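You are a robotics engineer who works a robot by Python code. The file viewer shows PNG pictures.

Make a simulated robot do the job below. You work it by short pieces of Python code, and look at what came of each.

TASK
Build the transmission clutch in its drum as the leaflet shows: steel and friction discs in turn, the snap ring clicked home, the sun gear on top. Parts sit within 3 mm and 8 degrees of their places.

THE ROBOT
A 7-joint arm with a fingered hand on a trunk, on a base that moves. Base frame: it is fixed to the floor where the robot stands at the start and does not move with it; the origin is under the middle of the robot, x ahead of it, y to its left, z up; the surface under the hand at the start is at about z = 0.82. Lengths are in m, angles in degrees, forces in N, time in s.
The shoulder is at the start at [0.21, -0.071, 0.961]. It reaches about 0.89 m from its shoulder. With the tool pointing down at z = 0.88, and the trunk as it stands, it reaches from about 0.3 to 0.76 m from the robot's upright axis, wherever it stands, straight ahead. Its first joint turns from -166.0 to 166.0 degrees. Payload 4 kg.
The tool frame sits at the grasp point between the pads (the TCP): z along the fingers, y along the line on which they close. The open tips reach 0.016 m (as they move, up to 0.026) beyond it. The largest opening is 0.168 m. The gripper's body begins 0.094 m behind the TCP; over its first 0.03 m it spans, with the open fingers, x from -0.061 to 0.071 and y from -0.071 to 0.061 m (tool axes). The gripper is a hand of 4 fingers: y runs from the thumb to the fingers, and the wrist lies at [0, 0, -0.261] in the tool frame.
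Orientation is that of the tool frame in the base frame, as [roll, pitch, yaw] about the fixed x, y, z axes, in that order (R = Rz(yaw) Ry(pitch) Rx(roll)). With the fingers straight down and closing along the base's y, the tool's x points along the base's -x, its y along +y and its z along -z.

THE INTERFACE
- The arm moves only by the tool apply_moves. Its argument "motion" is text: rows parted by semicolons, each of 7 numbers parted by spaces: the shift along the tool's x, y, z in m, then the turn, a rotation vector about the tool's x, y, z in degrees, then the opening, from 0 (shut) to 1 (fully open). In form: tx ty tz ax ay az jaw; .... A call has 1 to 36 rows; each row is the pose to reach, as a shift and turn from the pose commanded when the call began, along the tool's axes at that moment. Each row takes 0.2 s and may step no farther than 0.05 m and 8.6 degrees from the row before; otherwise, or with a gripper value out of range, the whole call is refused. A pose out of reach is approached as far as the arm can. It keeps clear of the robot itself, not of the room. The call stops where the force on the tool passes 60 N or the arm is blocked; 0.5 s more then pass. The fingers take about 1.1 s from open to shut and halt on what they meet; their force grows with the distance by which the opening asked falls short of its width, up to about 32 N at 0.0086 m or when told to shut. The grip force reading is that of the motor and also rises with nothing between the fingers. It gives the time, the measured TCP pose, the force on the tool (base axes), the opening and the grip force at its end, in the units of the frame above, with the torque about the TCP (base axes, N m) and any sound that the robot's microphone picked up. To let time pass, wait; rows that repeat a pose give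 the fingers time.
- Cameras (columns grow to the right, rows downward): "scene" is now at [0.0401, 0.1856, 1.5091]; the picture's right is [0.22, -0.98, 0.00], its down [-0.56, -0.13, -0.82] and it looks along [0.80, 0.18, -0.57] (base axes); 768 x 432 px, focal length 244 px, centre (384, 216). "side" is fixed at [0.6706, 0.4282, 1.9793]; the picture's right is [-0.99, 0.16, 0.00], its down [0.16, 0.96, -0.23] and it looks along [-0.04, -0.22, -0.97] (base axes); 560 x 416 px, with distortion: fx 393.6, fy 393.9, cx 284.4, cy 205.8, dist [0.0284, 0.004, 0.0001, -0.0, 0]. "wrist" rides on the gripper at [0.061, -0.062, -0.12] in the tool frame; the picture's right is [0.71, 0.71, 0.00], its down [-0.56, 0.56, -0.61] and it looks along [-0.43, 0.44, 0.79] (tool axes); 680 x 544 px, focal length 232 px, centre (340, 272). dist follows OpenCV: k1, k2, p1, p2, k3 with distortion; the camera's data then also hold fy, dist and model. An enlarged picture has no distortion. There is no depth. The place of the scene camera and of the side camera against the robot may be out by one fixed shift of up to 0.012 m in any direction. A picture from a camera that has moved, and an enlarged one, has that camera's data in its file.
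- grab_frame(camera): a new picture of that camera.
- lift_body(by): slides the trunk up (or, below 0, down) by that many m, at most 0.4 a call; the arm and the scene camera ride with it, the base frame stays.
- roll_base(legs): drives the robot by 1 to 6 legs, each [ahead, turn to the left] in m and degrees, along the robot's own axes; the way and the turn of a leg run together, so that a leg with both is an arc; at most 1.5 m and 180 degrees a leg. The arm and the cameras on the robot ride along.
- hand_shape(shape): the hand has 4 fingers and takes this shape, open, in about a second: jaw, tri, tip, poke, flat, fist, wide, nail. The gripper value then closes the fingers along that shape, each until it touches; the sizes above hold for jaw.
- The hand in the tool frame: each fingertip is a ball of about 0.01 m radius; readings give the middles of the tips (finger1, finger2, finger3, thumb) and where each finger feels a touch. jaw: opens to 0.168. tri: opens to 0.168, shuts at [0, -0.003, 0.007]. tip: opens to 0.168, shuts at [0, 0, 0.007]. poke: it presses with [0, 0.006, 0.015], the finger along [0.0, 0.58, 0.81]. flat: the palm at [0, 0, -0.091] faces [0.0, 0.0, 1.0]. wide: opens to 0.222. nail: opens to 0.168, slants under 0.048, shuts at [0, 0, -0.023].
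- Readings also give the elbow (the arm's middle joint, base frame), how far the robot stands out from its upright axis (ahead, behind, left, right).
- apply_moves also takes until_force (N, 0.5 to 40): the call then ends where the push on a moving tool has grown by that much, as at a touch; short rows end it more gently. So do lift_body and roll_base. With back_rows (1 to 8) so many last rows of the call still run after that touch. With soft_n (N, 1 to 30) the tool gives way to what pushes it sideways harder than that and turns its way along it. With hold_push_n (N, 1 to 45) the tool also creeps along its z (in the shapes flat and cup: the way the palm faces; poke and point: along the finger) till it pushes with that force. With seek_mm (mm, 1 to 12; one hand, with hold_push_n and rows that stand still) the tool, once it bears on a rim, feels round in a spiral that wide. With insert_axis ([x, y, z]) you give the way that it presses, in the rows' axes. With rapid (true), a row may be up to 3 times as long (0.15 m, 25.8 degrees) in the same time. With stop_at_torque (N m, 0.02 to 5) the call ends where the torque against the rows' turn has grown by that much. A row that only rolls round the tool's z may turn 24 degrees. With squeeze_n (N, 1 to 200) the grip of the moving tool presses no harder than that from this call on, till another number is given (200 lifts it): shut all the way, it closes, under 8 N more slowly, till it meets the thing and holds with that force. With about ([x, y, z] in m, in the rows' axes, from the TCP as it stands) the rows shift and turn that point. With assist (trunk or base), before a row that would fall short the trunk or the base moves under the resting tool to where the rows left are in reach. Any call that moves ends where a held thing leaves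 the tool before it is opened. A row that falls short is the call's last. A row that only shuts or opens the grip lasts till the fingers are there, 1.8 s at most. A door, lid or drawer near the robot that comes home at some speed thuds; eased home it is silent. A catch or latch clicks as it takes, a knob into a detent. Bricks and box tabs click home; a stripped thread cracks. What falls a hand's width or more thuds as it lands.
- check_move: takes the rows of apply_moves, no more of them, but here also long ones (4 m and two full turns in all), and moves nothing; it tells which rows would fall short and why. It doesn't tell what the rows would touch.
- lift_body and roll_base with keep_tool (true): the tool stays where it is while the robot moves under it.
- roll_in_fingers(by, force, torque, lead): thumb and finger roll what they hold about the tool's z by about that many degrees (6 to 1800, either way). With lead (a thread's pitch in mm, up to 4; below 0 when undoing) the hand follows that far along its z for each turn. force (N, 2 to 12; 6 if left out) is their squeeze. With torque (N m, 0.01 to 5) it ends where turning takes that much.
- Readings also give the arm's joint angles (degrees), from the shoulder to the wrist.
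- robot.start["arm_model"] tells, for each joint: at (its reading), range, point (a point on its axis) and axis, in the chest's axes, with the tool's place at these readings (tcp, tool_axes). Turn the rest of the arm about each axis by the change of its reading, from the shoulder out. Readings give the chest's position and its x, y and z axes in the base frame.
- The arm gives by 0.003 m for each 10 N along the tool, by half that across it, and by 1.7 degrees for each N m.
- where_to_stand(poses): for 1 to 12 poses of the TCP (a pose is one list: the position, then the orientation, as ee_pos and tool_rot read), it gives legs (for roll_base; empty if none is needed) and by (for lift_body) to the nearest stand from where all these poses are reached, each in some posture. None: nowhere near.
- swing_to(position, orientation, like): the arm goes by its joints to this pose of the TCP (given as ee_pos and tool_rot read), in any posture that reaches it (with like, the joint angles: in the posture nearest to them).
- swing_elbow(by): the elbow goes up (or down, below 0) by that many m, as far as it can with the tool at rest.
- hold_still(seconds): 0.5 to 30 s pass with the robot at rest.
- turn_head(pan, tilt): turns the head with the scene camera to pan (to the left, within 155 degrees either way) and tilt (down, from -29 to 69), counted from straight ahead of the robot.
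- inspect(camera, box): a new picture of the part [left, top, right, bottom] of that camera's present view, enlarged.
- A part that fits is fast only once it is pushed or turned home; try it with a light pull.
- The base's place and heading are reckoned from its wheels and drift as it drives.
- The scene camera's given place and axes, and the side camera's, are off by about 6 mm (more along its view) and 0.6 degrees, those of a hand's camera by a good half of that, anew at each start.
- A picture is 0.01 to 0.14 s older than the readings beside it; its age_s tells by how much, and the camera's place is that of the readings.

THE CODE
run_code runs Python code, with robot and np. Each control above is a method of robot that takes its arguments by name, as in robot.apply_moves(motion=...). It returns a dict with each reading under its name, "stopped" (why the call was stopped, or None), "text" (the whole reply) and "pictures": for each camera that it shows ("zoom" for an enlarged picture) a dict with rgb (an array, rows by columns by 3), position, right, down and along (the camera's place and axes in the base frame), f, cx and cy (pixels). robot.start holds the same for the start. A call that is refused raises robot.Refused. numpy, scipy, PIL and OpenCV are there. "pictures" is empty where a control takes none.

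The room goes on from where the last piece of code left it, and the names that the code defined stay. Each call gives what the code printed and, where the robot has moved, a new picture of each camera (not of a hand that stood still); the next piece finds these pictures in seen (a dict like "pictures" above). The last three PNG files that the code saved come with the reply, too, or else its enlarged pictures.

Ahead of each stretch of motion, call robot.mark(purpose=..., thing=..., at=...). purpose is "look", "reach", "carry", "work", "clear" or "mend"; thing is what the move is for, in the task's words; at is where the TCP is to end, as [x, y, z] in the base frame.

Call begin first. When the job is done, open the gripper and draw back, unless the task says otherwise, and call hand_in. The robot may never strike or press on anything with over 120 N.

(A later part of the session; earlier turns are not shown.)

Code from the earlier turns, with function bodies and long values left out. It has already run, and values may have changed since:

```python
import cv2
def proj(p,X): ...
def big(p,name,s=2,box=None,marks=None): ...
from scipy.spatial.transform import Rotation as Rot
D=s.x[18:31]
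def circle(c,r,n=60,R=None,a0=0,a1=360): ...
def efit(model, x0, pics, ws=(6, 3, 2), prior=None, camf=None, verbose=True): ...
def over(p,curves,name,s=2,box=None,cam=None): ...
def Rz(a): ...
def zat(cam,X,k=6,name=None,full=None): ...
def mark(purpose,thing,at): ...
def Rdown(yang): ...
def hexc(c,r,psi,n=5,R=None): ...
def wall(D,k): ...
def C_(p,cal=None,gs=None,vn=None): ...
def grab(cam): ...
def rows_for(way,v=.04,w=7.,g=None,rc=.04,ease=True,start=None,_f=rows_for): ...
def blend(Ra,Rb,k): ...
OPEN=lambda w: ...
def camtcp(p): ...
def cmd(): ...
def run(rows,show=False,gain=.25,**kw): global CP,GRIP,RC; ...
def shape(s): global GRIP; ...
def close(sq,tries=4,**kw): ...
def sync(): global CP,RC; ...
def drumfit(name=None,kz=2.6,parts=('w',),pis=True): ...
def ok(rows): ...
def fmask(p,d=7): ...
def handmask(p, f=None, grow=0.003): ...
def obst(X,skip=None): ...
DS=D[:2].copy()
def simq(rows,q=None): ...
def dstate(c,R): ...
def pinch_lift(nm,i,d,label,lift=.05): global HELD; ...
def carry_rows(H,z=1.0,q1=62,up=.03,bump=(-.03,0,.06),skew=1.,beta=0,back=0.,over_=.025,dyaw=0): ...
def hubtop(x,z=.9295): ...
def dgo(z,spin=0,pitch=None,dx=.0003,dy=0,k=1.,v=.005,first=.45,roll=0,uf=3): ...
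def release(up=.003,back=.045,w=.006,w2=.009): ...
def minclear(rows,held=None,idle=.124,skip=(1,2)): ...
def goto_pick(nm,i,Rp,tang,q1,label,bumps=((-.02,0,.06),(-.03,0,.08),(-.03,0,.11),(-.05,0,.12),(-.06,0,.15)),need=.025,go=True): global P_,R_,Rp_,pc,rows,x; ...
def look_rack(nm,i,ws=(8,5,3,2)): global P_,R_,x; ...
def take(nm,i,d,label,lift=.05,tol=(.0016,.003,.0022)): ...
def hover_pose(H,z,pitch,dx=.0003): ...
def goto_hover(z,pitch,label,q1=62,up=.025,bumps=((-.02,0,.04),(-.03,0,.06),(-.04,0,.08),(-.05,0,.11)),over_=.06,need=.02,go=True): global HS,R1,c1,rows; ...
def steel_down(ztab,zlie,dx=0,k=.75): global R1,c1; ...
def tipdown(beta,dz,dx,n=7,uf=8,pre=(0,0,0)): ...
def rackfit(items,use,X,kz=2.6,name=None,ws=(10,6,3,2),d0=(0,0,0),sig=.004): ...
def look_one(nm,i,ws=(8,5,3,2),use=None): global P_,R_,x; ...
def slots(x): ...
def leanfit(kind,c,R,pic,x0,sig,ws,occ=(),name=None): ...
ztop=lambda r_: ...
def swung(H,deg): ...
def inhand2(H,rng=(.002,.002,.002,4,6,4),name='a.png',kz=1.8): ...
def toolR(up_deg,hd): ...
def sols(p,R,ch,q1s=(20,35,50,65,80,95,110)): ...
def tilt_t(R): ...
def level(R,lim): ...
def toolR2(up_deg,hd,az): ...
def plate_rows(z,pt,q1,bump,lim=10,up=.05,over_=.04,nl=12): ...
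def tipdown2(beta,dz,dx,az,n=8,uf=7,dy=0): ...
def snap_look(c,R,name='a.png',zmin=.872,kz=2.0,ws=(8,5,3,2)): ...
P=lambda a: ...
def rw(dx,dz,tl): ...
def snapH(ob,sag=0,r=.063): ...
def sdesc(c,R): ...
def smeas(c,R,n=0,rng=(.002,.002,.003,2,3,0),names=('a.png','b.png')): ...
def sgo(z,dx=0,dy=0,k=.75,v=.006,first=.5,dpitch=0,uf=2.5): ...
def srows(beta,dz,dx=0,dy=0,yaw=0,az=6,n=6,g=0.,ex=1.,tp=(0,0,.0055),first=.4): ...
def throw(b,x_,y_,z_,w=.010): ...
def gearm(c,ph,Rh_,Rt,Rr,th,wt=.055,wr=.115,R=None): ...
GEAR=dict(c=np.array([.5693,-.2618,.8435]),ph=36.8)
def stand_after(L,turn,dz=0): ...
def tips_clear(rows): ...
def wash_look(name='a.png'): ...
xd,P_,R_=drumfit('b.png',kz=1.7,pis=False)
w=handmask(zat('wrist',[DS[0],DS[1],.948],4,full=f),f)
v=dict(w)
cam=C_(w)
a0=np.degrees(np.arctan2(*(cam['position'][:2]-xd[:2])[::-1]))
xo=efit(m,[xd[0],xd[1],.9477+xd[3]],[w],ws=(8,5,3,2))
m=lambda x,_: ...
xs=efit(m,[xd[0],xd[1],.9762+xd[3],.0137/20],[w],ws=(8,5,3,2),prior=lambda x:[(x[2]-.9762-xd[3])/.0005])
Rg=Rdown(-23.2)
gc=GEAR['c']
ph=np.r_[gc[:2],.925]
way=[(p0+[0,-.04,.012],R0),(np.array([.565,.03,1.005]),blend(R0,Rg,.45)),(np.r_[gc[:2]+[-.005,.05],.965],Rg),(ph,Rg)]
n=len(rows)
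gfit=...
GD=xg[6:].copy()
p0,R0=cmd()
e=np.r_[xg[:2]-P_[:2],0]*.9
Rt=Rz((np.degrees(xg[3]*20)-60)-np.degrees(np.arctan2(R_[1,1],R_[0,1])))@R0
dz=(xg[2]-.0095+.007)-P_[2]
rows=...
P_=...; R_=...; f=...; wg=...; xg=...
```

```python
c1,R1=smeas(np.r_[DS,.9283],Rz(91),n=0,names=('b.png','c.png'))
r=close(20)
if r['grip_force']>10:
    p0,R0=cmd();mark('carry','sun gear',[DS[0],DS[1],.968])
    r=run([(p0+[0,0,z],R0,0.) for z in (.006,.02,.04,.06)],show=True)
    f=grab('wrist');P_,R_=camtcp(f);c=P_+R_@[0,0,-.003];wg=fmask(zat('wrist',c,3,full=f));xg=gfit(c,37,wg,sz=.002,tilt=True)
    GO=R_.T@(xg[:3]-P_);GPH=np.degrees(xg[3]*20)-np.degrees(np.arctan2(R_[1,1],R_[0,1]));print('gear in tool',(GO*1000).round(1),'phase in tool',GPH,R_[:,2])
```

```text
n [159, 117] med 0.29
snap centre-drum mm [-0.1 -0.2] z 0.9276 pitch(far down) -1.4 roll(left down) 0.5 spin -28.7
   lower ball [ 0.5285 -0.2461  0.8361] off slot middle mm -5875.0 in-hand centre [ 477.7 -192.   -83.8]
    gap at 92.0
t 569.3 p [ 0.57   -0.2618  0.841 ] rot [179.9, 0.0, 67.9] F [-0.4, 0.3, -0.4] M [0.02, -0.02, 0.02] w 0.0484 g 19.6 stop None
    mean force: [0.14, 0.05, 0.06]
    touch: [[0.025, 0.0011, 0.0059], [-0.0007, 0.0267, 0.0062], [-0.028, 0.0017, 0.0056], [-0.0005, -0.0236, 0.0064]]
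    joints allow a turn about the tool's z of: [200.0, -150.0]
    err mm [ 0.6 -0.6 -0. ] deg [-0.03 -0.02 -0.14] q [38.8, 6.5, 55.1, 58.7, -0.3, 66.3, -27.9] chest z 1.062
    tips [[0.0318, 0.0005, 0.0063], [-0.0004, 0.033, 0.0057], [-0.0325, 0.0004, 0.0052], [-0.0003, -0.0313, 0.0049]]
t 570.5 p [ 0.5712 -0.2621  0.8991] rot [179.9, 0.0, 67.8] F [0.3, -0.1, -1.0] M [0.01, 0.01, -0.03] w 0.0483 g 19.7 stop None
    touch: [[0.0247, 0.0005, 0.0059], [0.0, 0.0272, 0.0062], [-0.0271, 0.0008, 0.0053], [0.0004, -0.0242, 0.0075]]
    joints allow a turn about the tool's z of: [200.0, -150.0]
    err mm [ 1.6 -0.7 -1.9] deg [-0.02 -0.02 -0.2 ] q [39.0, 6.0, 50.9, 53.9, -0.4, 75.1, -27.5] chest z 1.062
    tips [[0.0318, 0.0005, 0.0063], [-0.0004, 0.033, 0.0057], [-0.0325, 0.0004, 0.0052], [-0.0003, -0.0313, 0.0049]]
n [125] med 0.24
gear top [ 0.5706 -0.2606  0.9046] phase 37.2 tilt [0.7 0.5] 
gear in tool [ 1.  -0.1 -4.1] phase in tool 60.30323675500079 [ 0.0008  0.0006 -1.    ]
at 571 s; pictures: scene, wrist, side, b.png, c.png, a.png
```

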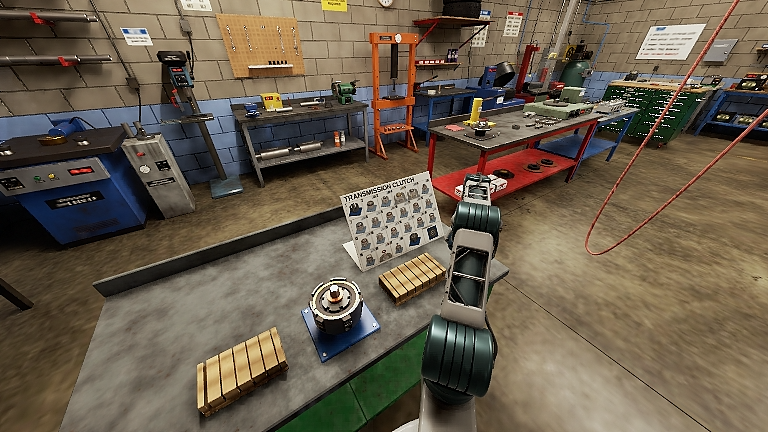

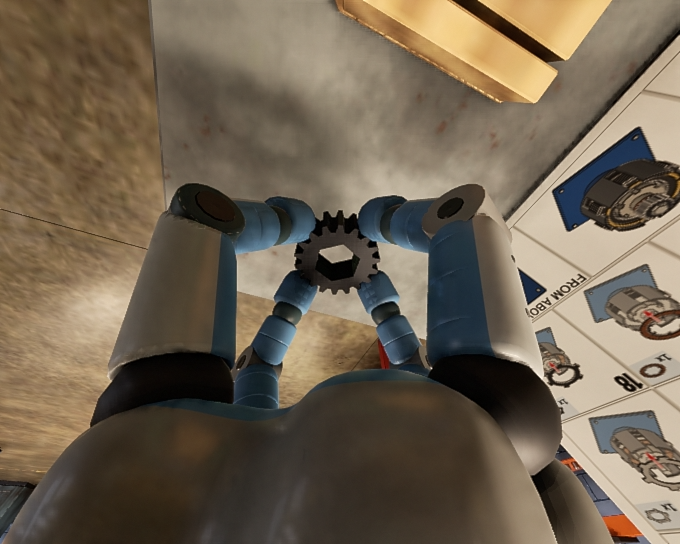

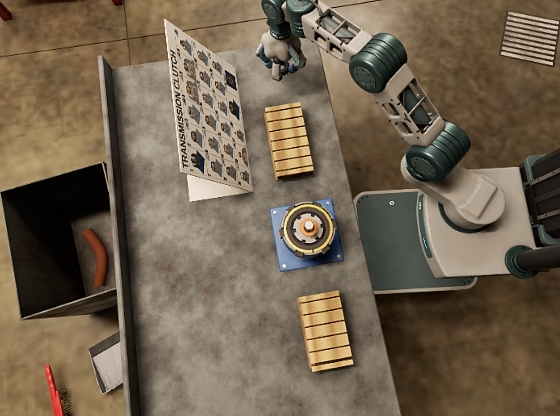

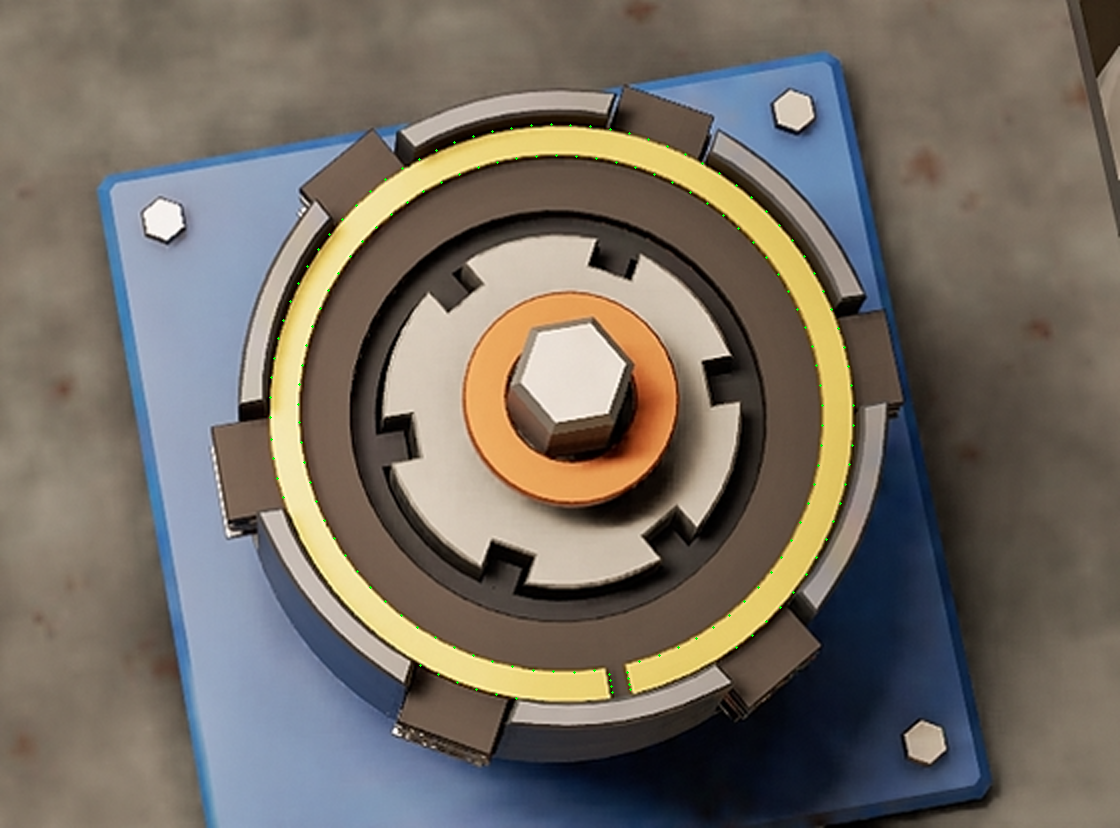

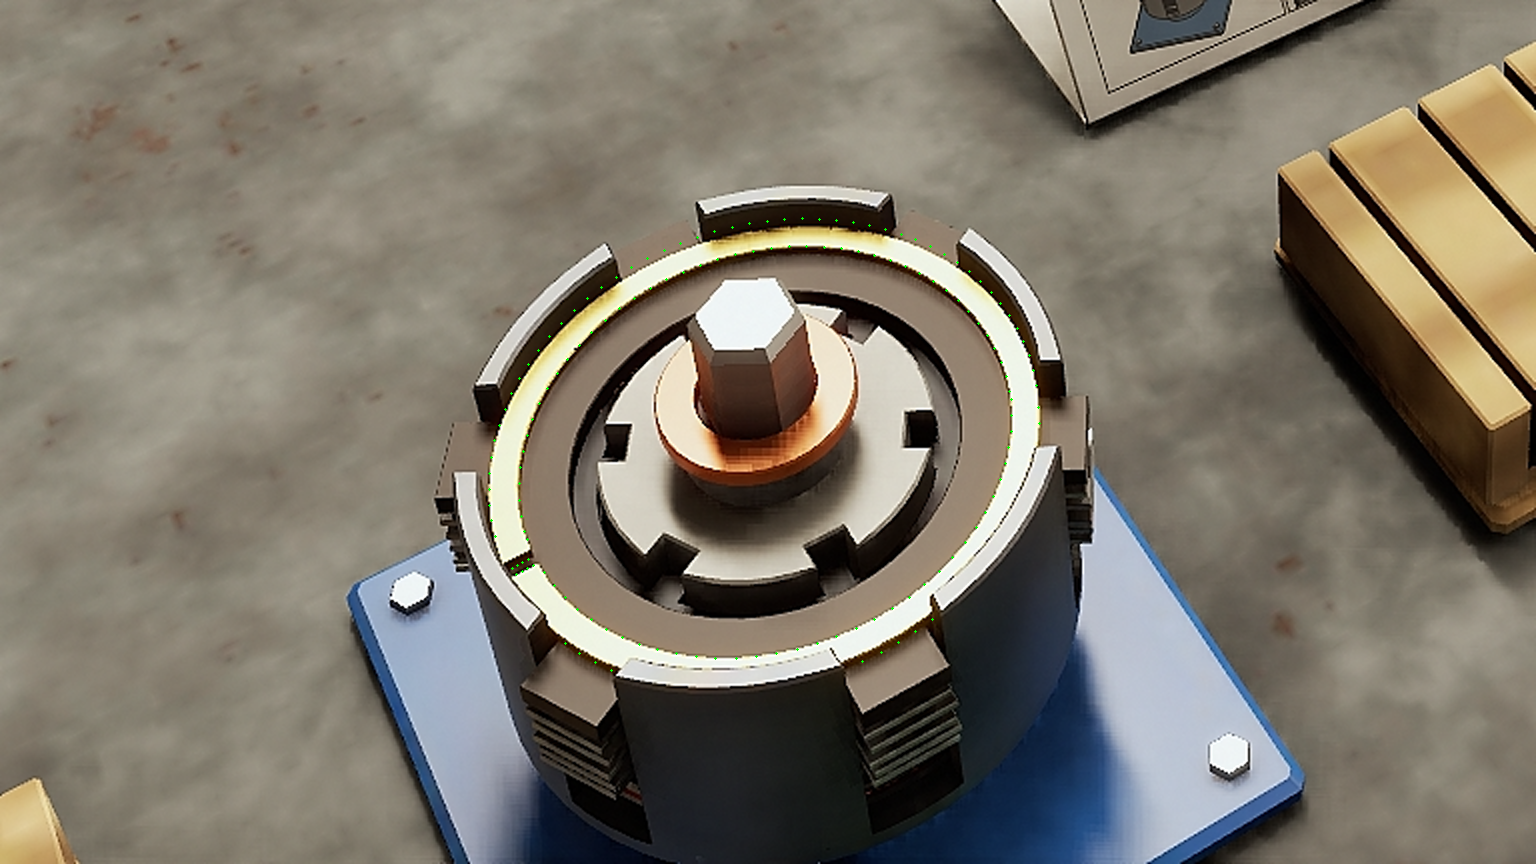

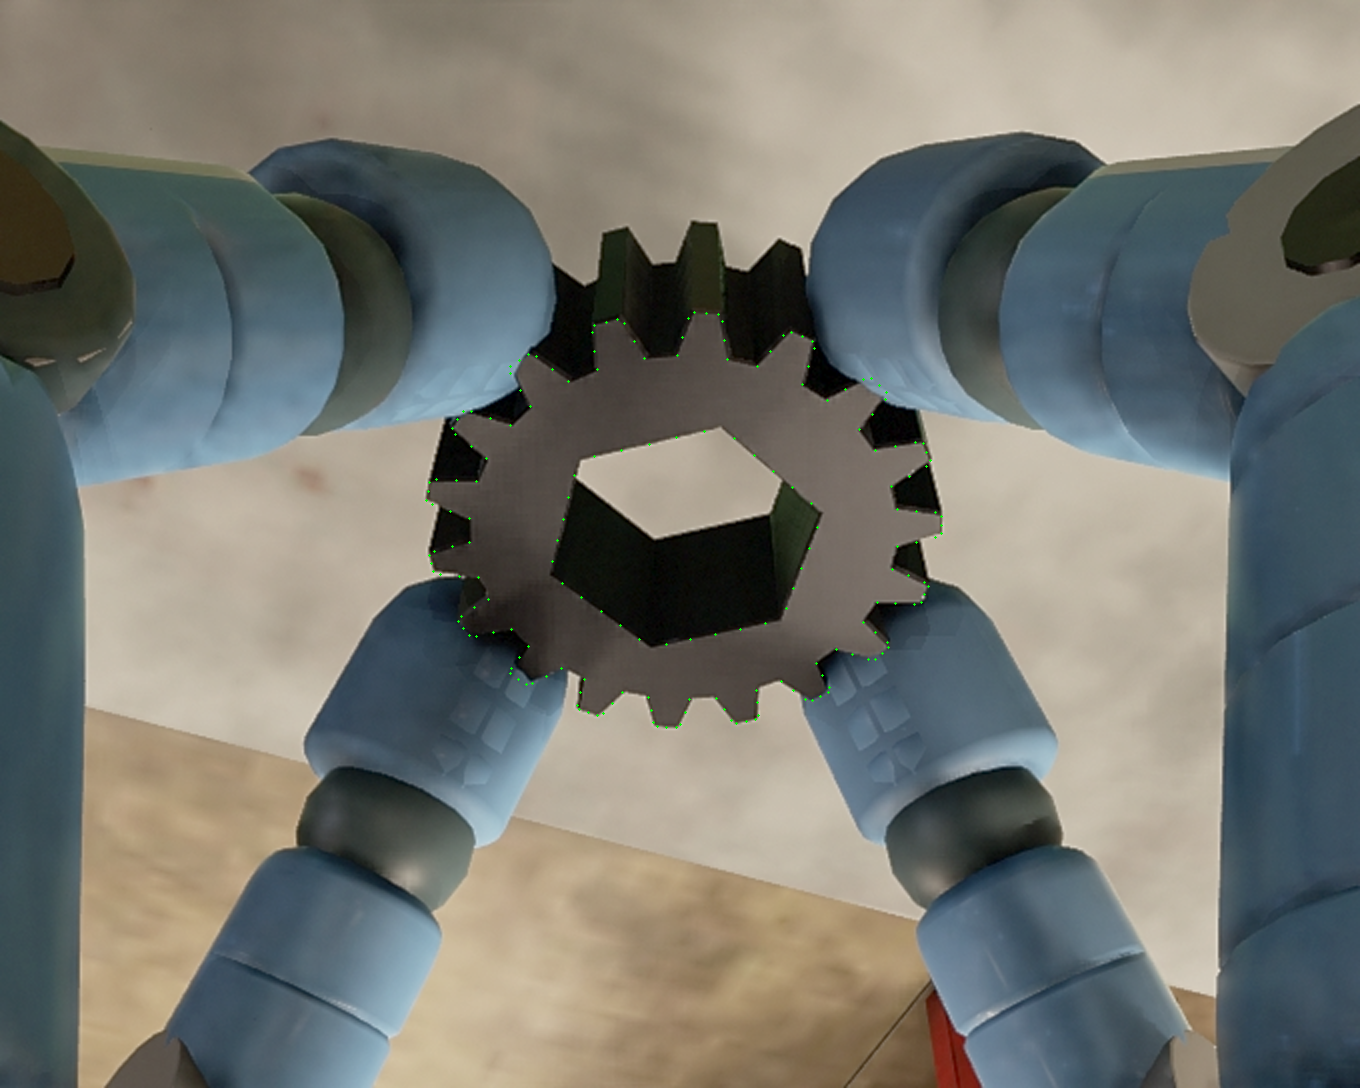

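```python
p0,R0=cmd();Rt=Rdown(.65-(GPH-60));tg=np.array([.5802,.2517,1.004])-Rt@np.r_[GO[:2],0]
way=[(p0+[-.003,.02,.05],R0),(np.array([.565,-.05,1.01]),blend(R0,Rt,.45)),(tg+[-.003,-.09,.026],Rt),(tg+[0,-.01,.018],Rt),(tg,Rt)]
rows=rows_for(way,v=.04,w=6.,g=0.,rc=.03);simq(rows)
out=[]
for p,R,g in rows:
    X=p+np.array([[0,.032,.007],[0,-.032,.007],[0,0,.008],[.032,0,.007],[-.032,0,.007],[.072,-.073,-.135]])@R.T;o=obst(X);out.append(min((float((v-[.011,.011,.011,.011,.011,.035]).min()),k) for k,v in o.items()))
print(' '.join('%s%d'%(k,v*1000) for v,k in out))
def drumfit2(name='b.png',kz=1.7):
    f=grab('wrist');w=handmask(zat('wrist',[D[0],D[1],.93],kz,full=f),f);P_,R_=camtcp(f);cam=C_(w)
    M=(~w['mask']).astype(np.uint8)
    for dz in (0,.011,.022): cv2.fillPoly(M,[proj(cam,circle(P_+R_@(GO+[0,0,dz]),.029,30)).astype(np.int32)],1)
    w['mask']=M==0
    def m(x,_):
        d=D.copy();d[:2]=x[:2];d[2]=x[2]*10;d[8]+=x[3];d[9]+=x[3];return sum([wall(d,k) for k in range(6)],[])
    x=efit(m,[.58,.2517,D[2]/10,.0012],[w],ws=(8,5,3,2),prior=lambda x:[(x[3]-.0012)/.002])
    print('drum seen at',x[:2],'psi',np.degrees(x[2]*10).round(2),'dz',x[3].round(4))
    if name: over(w,m(x,0),name,2)
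    return x,f,P_,R_
def gear_look():
    xd,f,P_,R_=drumfit2();c=P_+R_@GO;wg=fmask(zat('wrist',c,3,full=f));xg=gfit(c,np.degrees(np.arctan2(R_[1,1],R_[0,1]))+GPH,wg,sz=.001,tilt=True)
    print('drum minus gear mm',((xd[:2]-xg[:2])*1000).round(1),'phase error',(np.degrees(xd[2]*10-xg[3]*20)+30)%60-30,'gear top over washer',round((xg[2]-xd[3]-.9485)*1000,1));return xd,xg
if ok(rows):
    r=run(rows,show=True);xd,xg=gear_look()
```

```text
sim end [ -2.  -6.  -7. 117.   0.  70.   1.] err 0.0000 min margin 30 max step 10.0
rackF72 rackF79 rackF79 rackF89 rackF100 rackF112 rackF122 rackF127 drum127 drum98 drum77 shaft65 shaft39 shaft29 shaft18 shaft8
t 574.2 p [0.5755 0.2517 1.0041] rot [-179.9, 0.0, 91.3] F [-0.5, -0.2, -2.0] M [0.03, 0.04, -0.01] w 0.0485 g 19.7 stop None
    touch: [[0.025, 0.0014, 0.0063], [-0.0002, 0.0261, 0.0059], [-0.0269, 0.0008, 0.0067], [-0.0001, -0.024, 0.0053]]
    joints allow a turn about the tool's z of: [190.0, -190.0]
    err mm [-4.8  0.9  0.1] deg [-0.    0.1  -0.02] q [-1.9, -6.3, -8.4, 117.9, 0.3, 70.5, 1.4] chest z 1.0622
    tips [[0.0315, 0.0005, 0.0057], [-0.0004, 0.033, 0.0057], [-0.0325, 0.0004, 0.0052], [-0.0004, -0.031, 0.0053]]
n [70] med 0.46
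drum seen at [0.5814 0.2522] psi 0.75 dz 0.0005
n [115] med 0.25
gear top [0.5766 0.2533 1.0078] phase 60.9 tilt [0.2 0.6] 
drum minus gear mm [ 4.8 -1.1] phase error -0.18665474923133019 gear top over washer 58.8
at 574 s; pictures: scene, wrist, side, b.png, a.png
```

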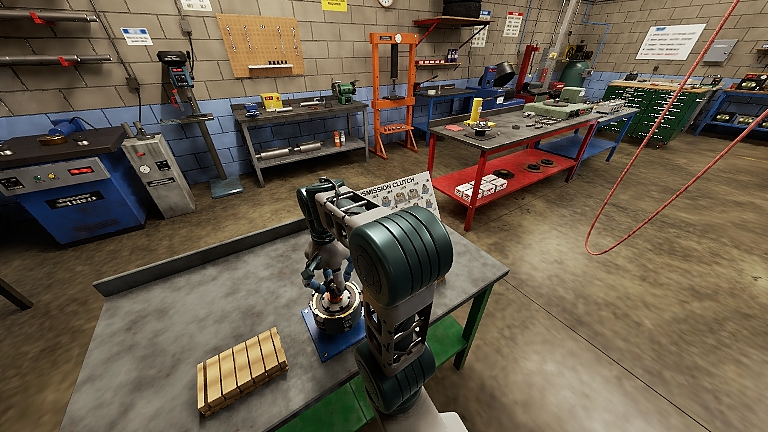

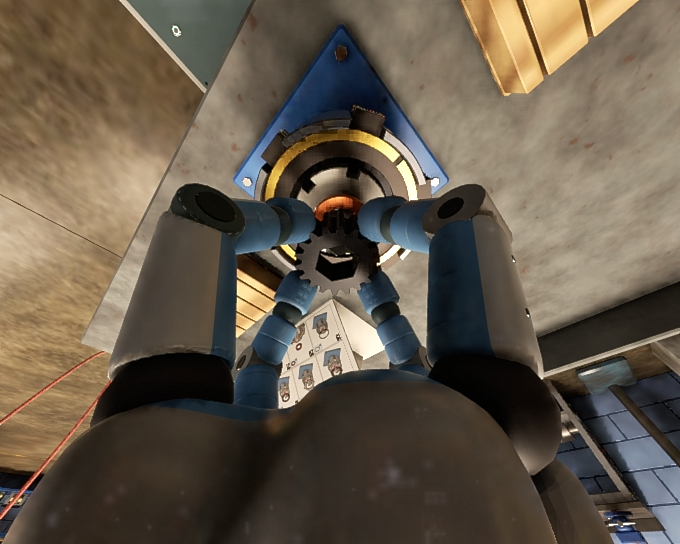

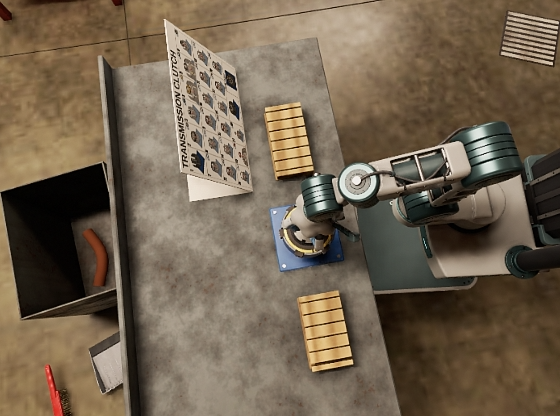

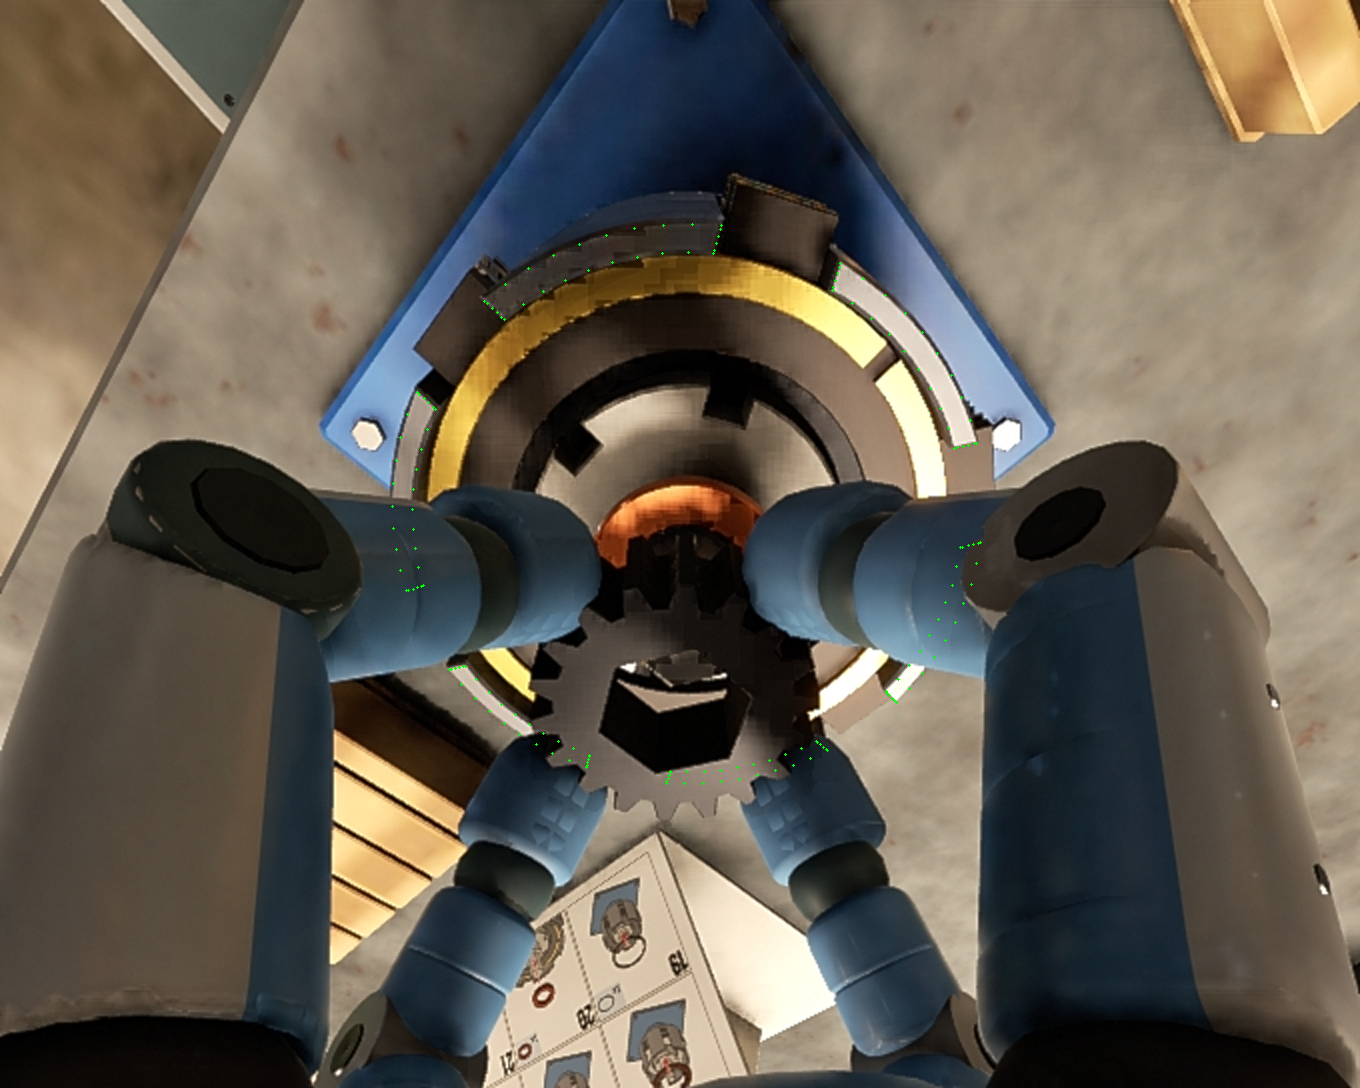

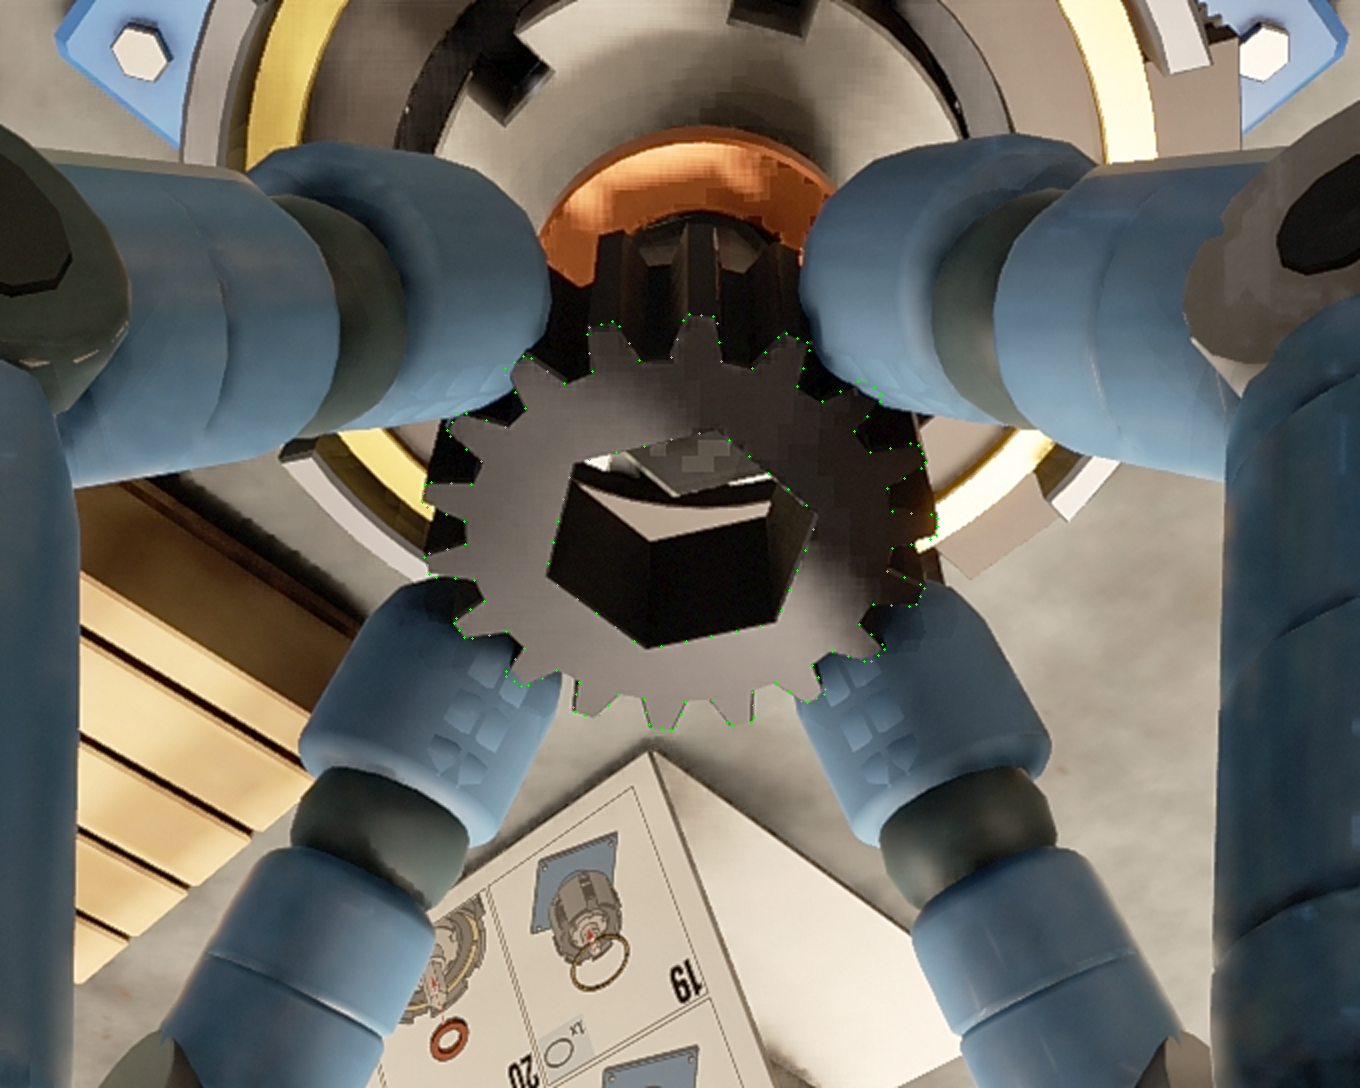

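```python
p0,R0=cmd();e=np.r_[(xd[:2]-xg[:2])*.8,0]
r=run([(p0+e*s+[0,0,-z],R0,0.) for s,z in ((.5,.001),(1,.003),(1,.0055))]);xd,xg=gear_look()
```

```text
t 575.4 p [0.58   0.249  0.9988] rot [-180.0, 0.0, 91.3] F [-0.9, -0.7, -1.5] M [0.0, -0.03, 0.0] w 0.0482 g 20.1 stop None
    touch: [[0.0252, 0.0007, 0.0052], [-0.0005, 0.027, 0.0065], [-0.0267, 0.0005, 0.0055], [0.0004, -0.024, 0.0059]]
    joints allow a turn about the tool's z of: [190.0, -190.0]
    err mm [-2.9 -1.1  0.3] deg [ 0.   -0.02 -0.01] q [-1.6, -6.2, -7.1, 117.7, 0.2, 69.4, 1.1] chest z 1.0621
n [66] med 0.44
drum seen at [0.5796 0.2524] psi 0.72 dz 0.0007
n [108] med 0.3
gear top [0.5798 0.2507 1.0029] phase 60.8 tilt [0.4 0.5] 
drum minus gear mm [-0.2  1.8] phase error -0.10894875722330255 gear top over washer 53.7
at 575 s; pictures: scene, wrist, side, b.png, a.png
```

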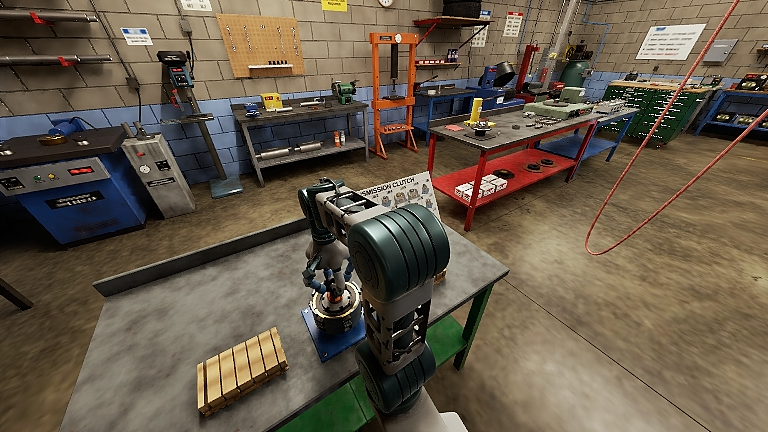

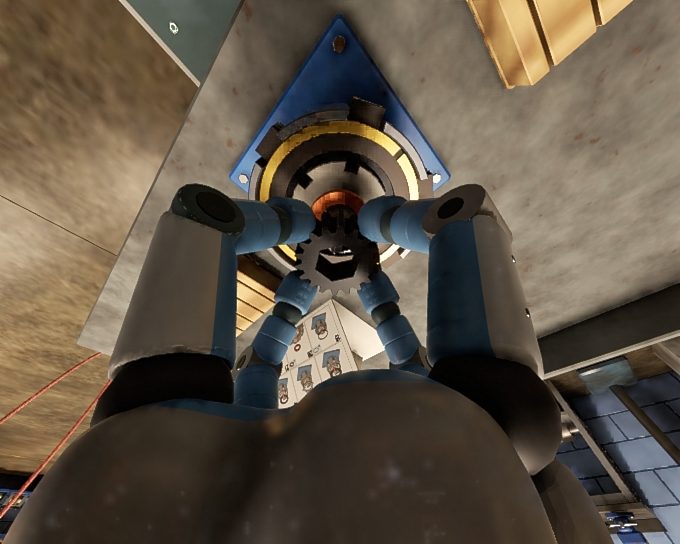

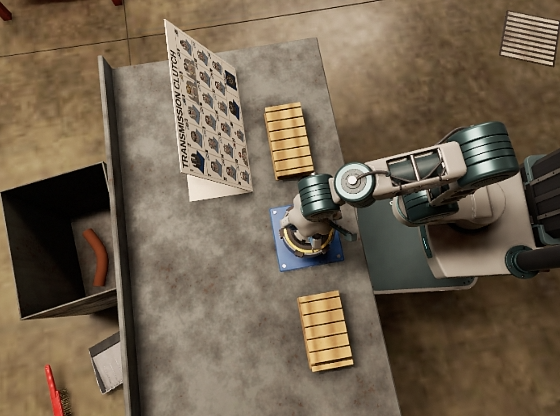

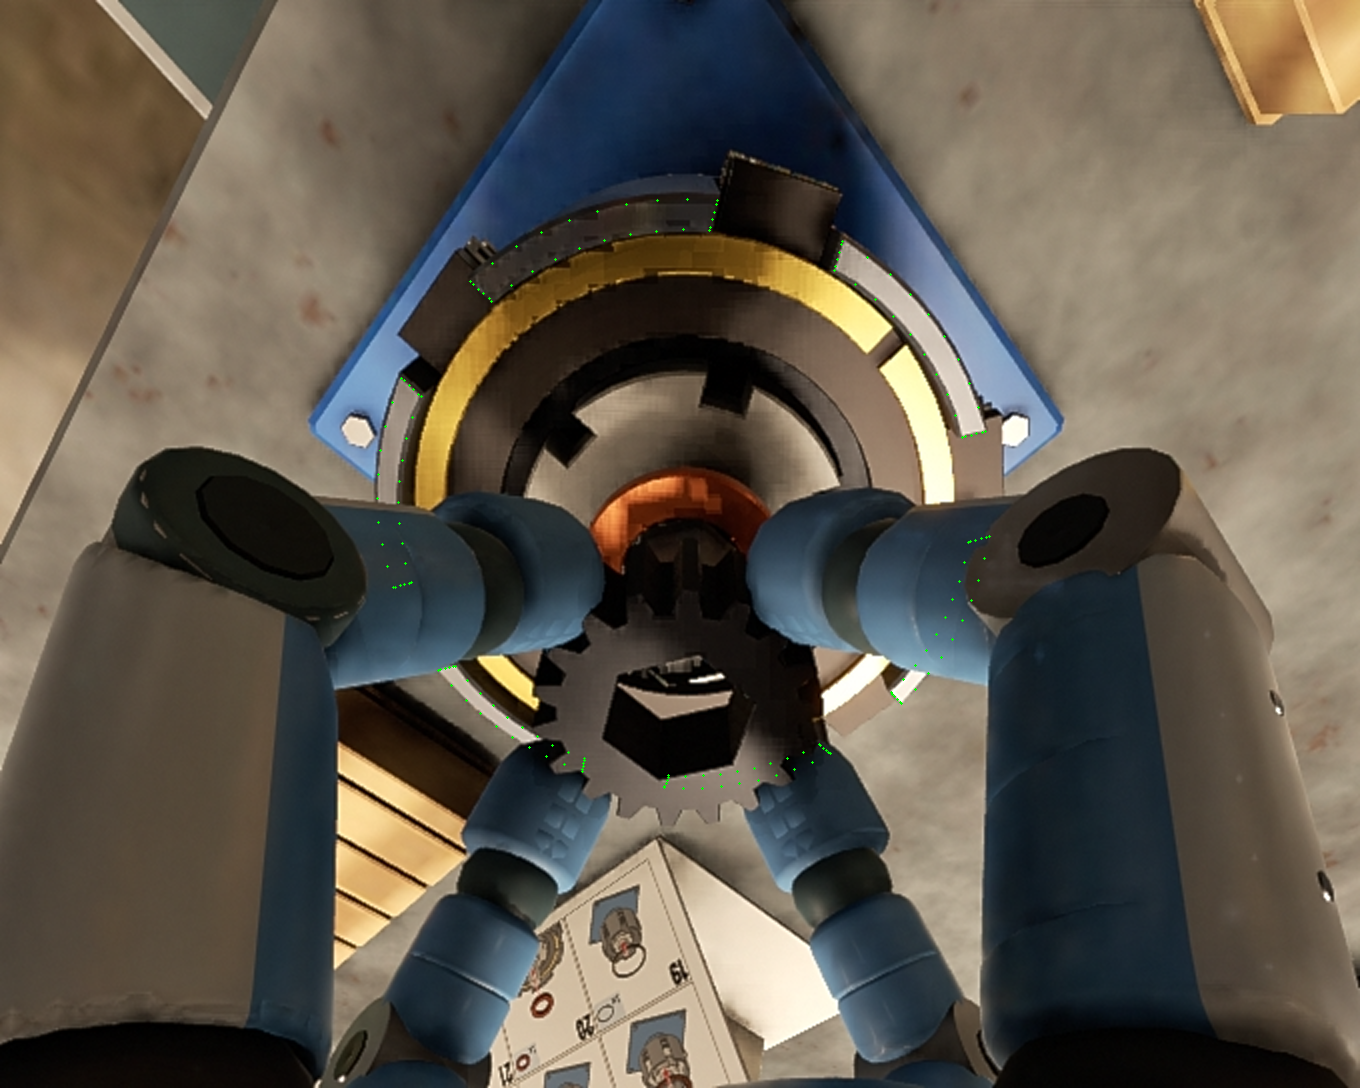

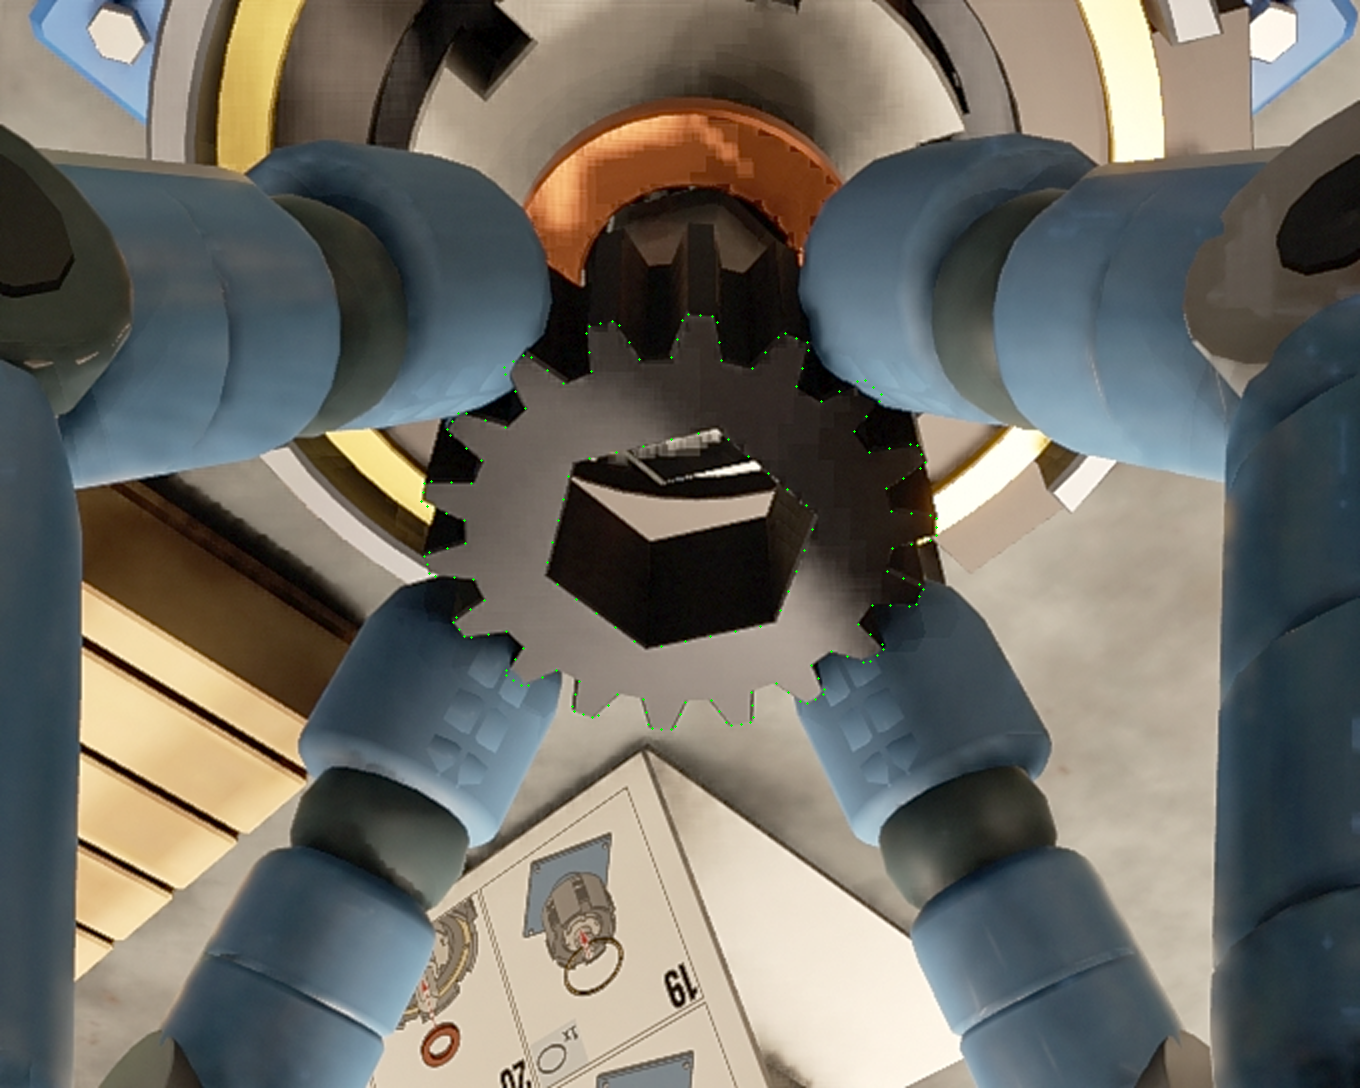

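```python
p0,R0=cmd();e=np.r_[(xd[:2]-xg[:2])*.65,0]
rows=[(p0+e+[0,0,-z],R0,0.) for z in (.001,.003,.0055,.008,.011,.015,.019,.023,.027,.030,.0325,.0345,.0365)]
r=run(rows,until_force=6,show=True);xd,xg=gear_look()
```

```text
t 577.1 p [0.5801 0.2507 0.9906] rot [-179.8, 0.0, 91.3] F [-2.6, 0.7, -0.4] M [0.0, 0.06, 0.02] w 0.048 g 19.8 stop stopped in row 6: the force on the tool changed by as much as was asked; the commanded pose now lies on the row's line, as far along as the tool got
    touch: [[0.0249, 0.0012, 0.0066], [0.0002, 0.0272, 0.0054], [-0.0266, 0.0007, 0.0068], [-0.0002, -0.024, 0.0053]]
    joints allow a turn about the tool's z of: [190.0, -190.0]
    stopped in row 6: the force on the tool changed by as much as was asked; the commanded pose now lies on the row's line, as far along as the tool got
    err mm [-1.9 -0.3 28.5] deg [-0.    0.18 -0.01] q [-1.8, -6.2, -6.2, 118.6, 0.1, 67.7, 1.3] chest z 1.0621
    tips [[0.0315, 0.0005, 0.0057], [-0.0004, 0.033, 0.0057], [-0.0325, 0.0004, 0.0052], [0.0002, -0.0301, 0.0058]]
n [79] med 0.41
drum seen at [0.5805 0.2513] psi 0.83 dz 0.0005
n [109] med 0.28
gear top [0.5816 0.2517 0.9939] phase 61.0 tilt [0.3 0.7] 
drum minus gear mm [-1.1 -0.4] phase error -0.12280661161667439 gear top over washer 44.9
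at 577 s; pictures: scene, wrist, side, b.png, a.png
```

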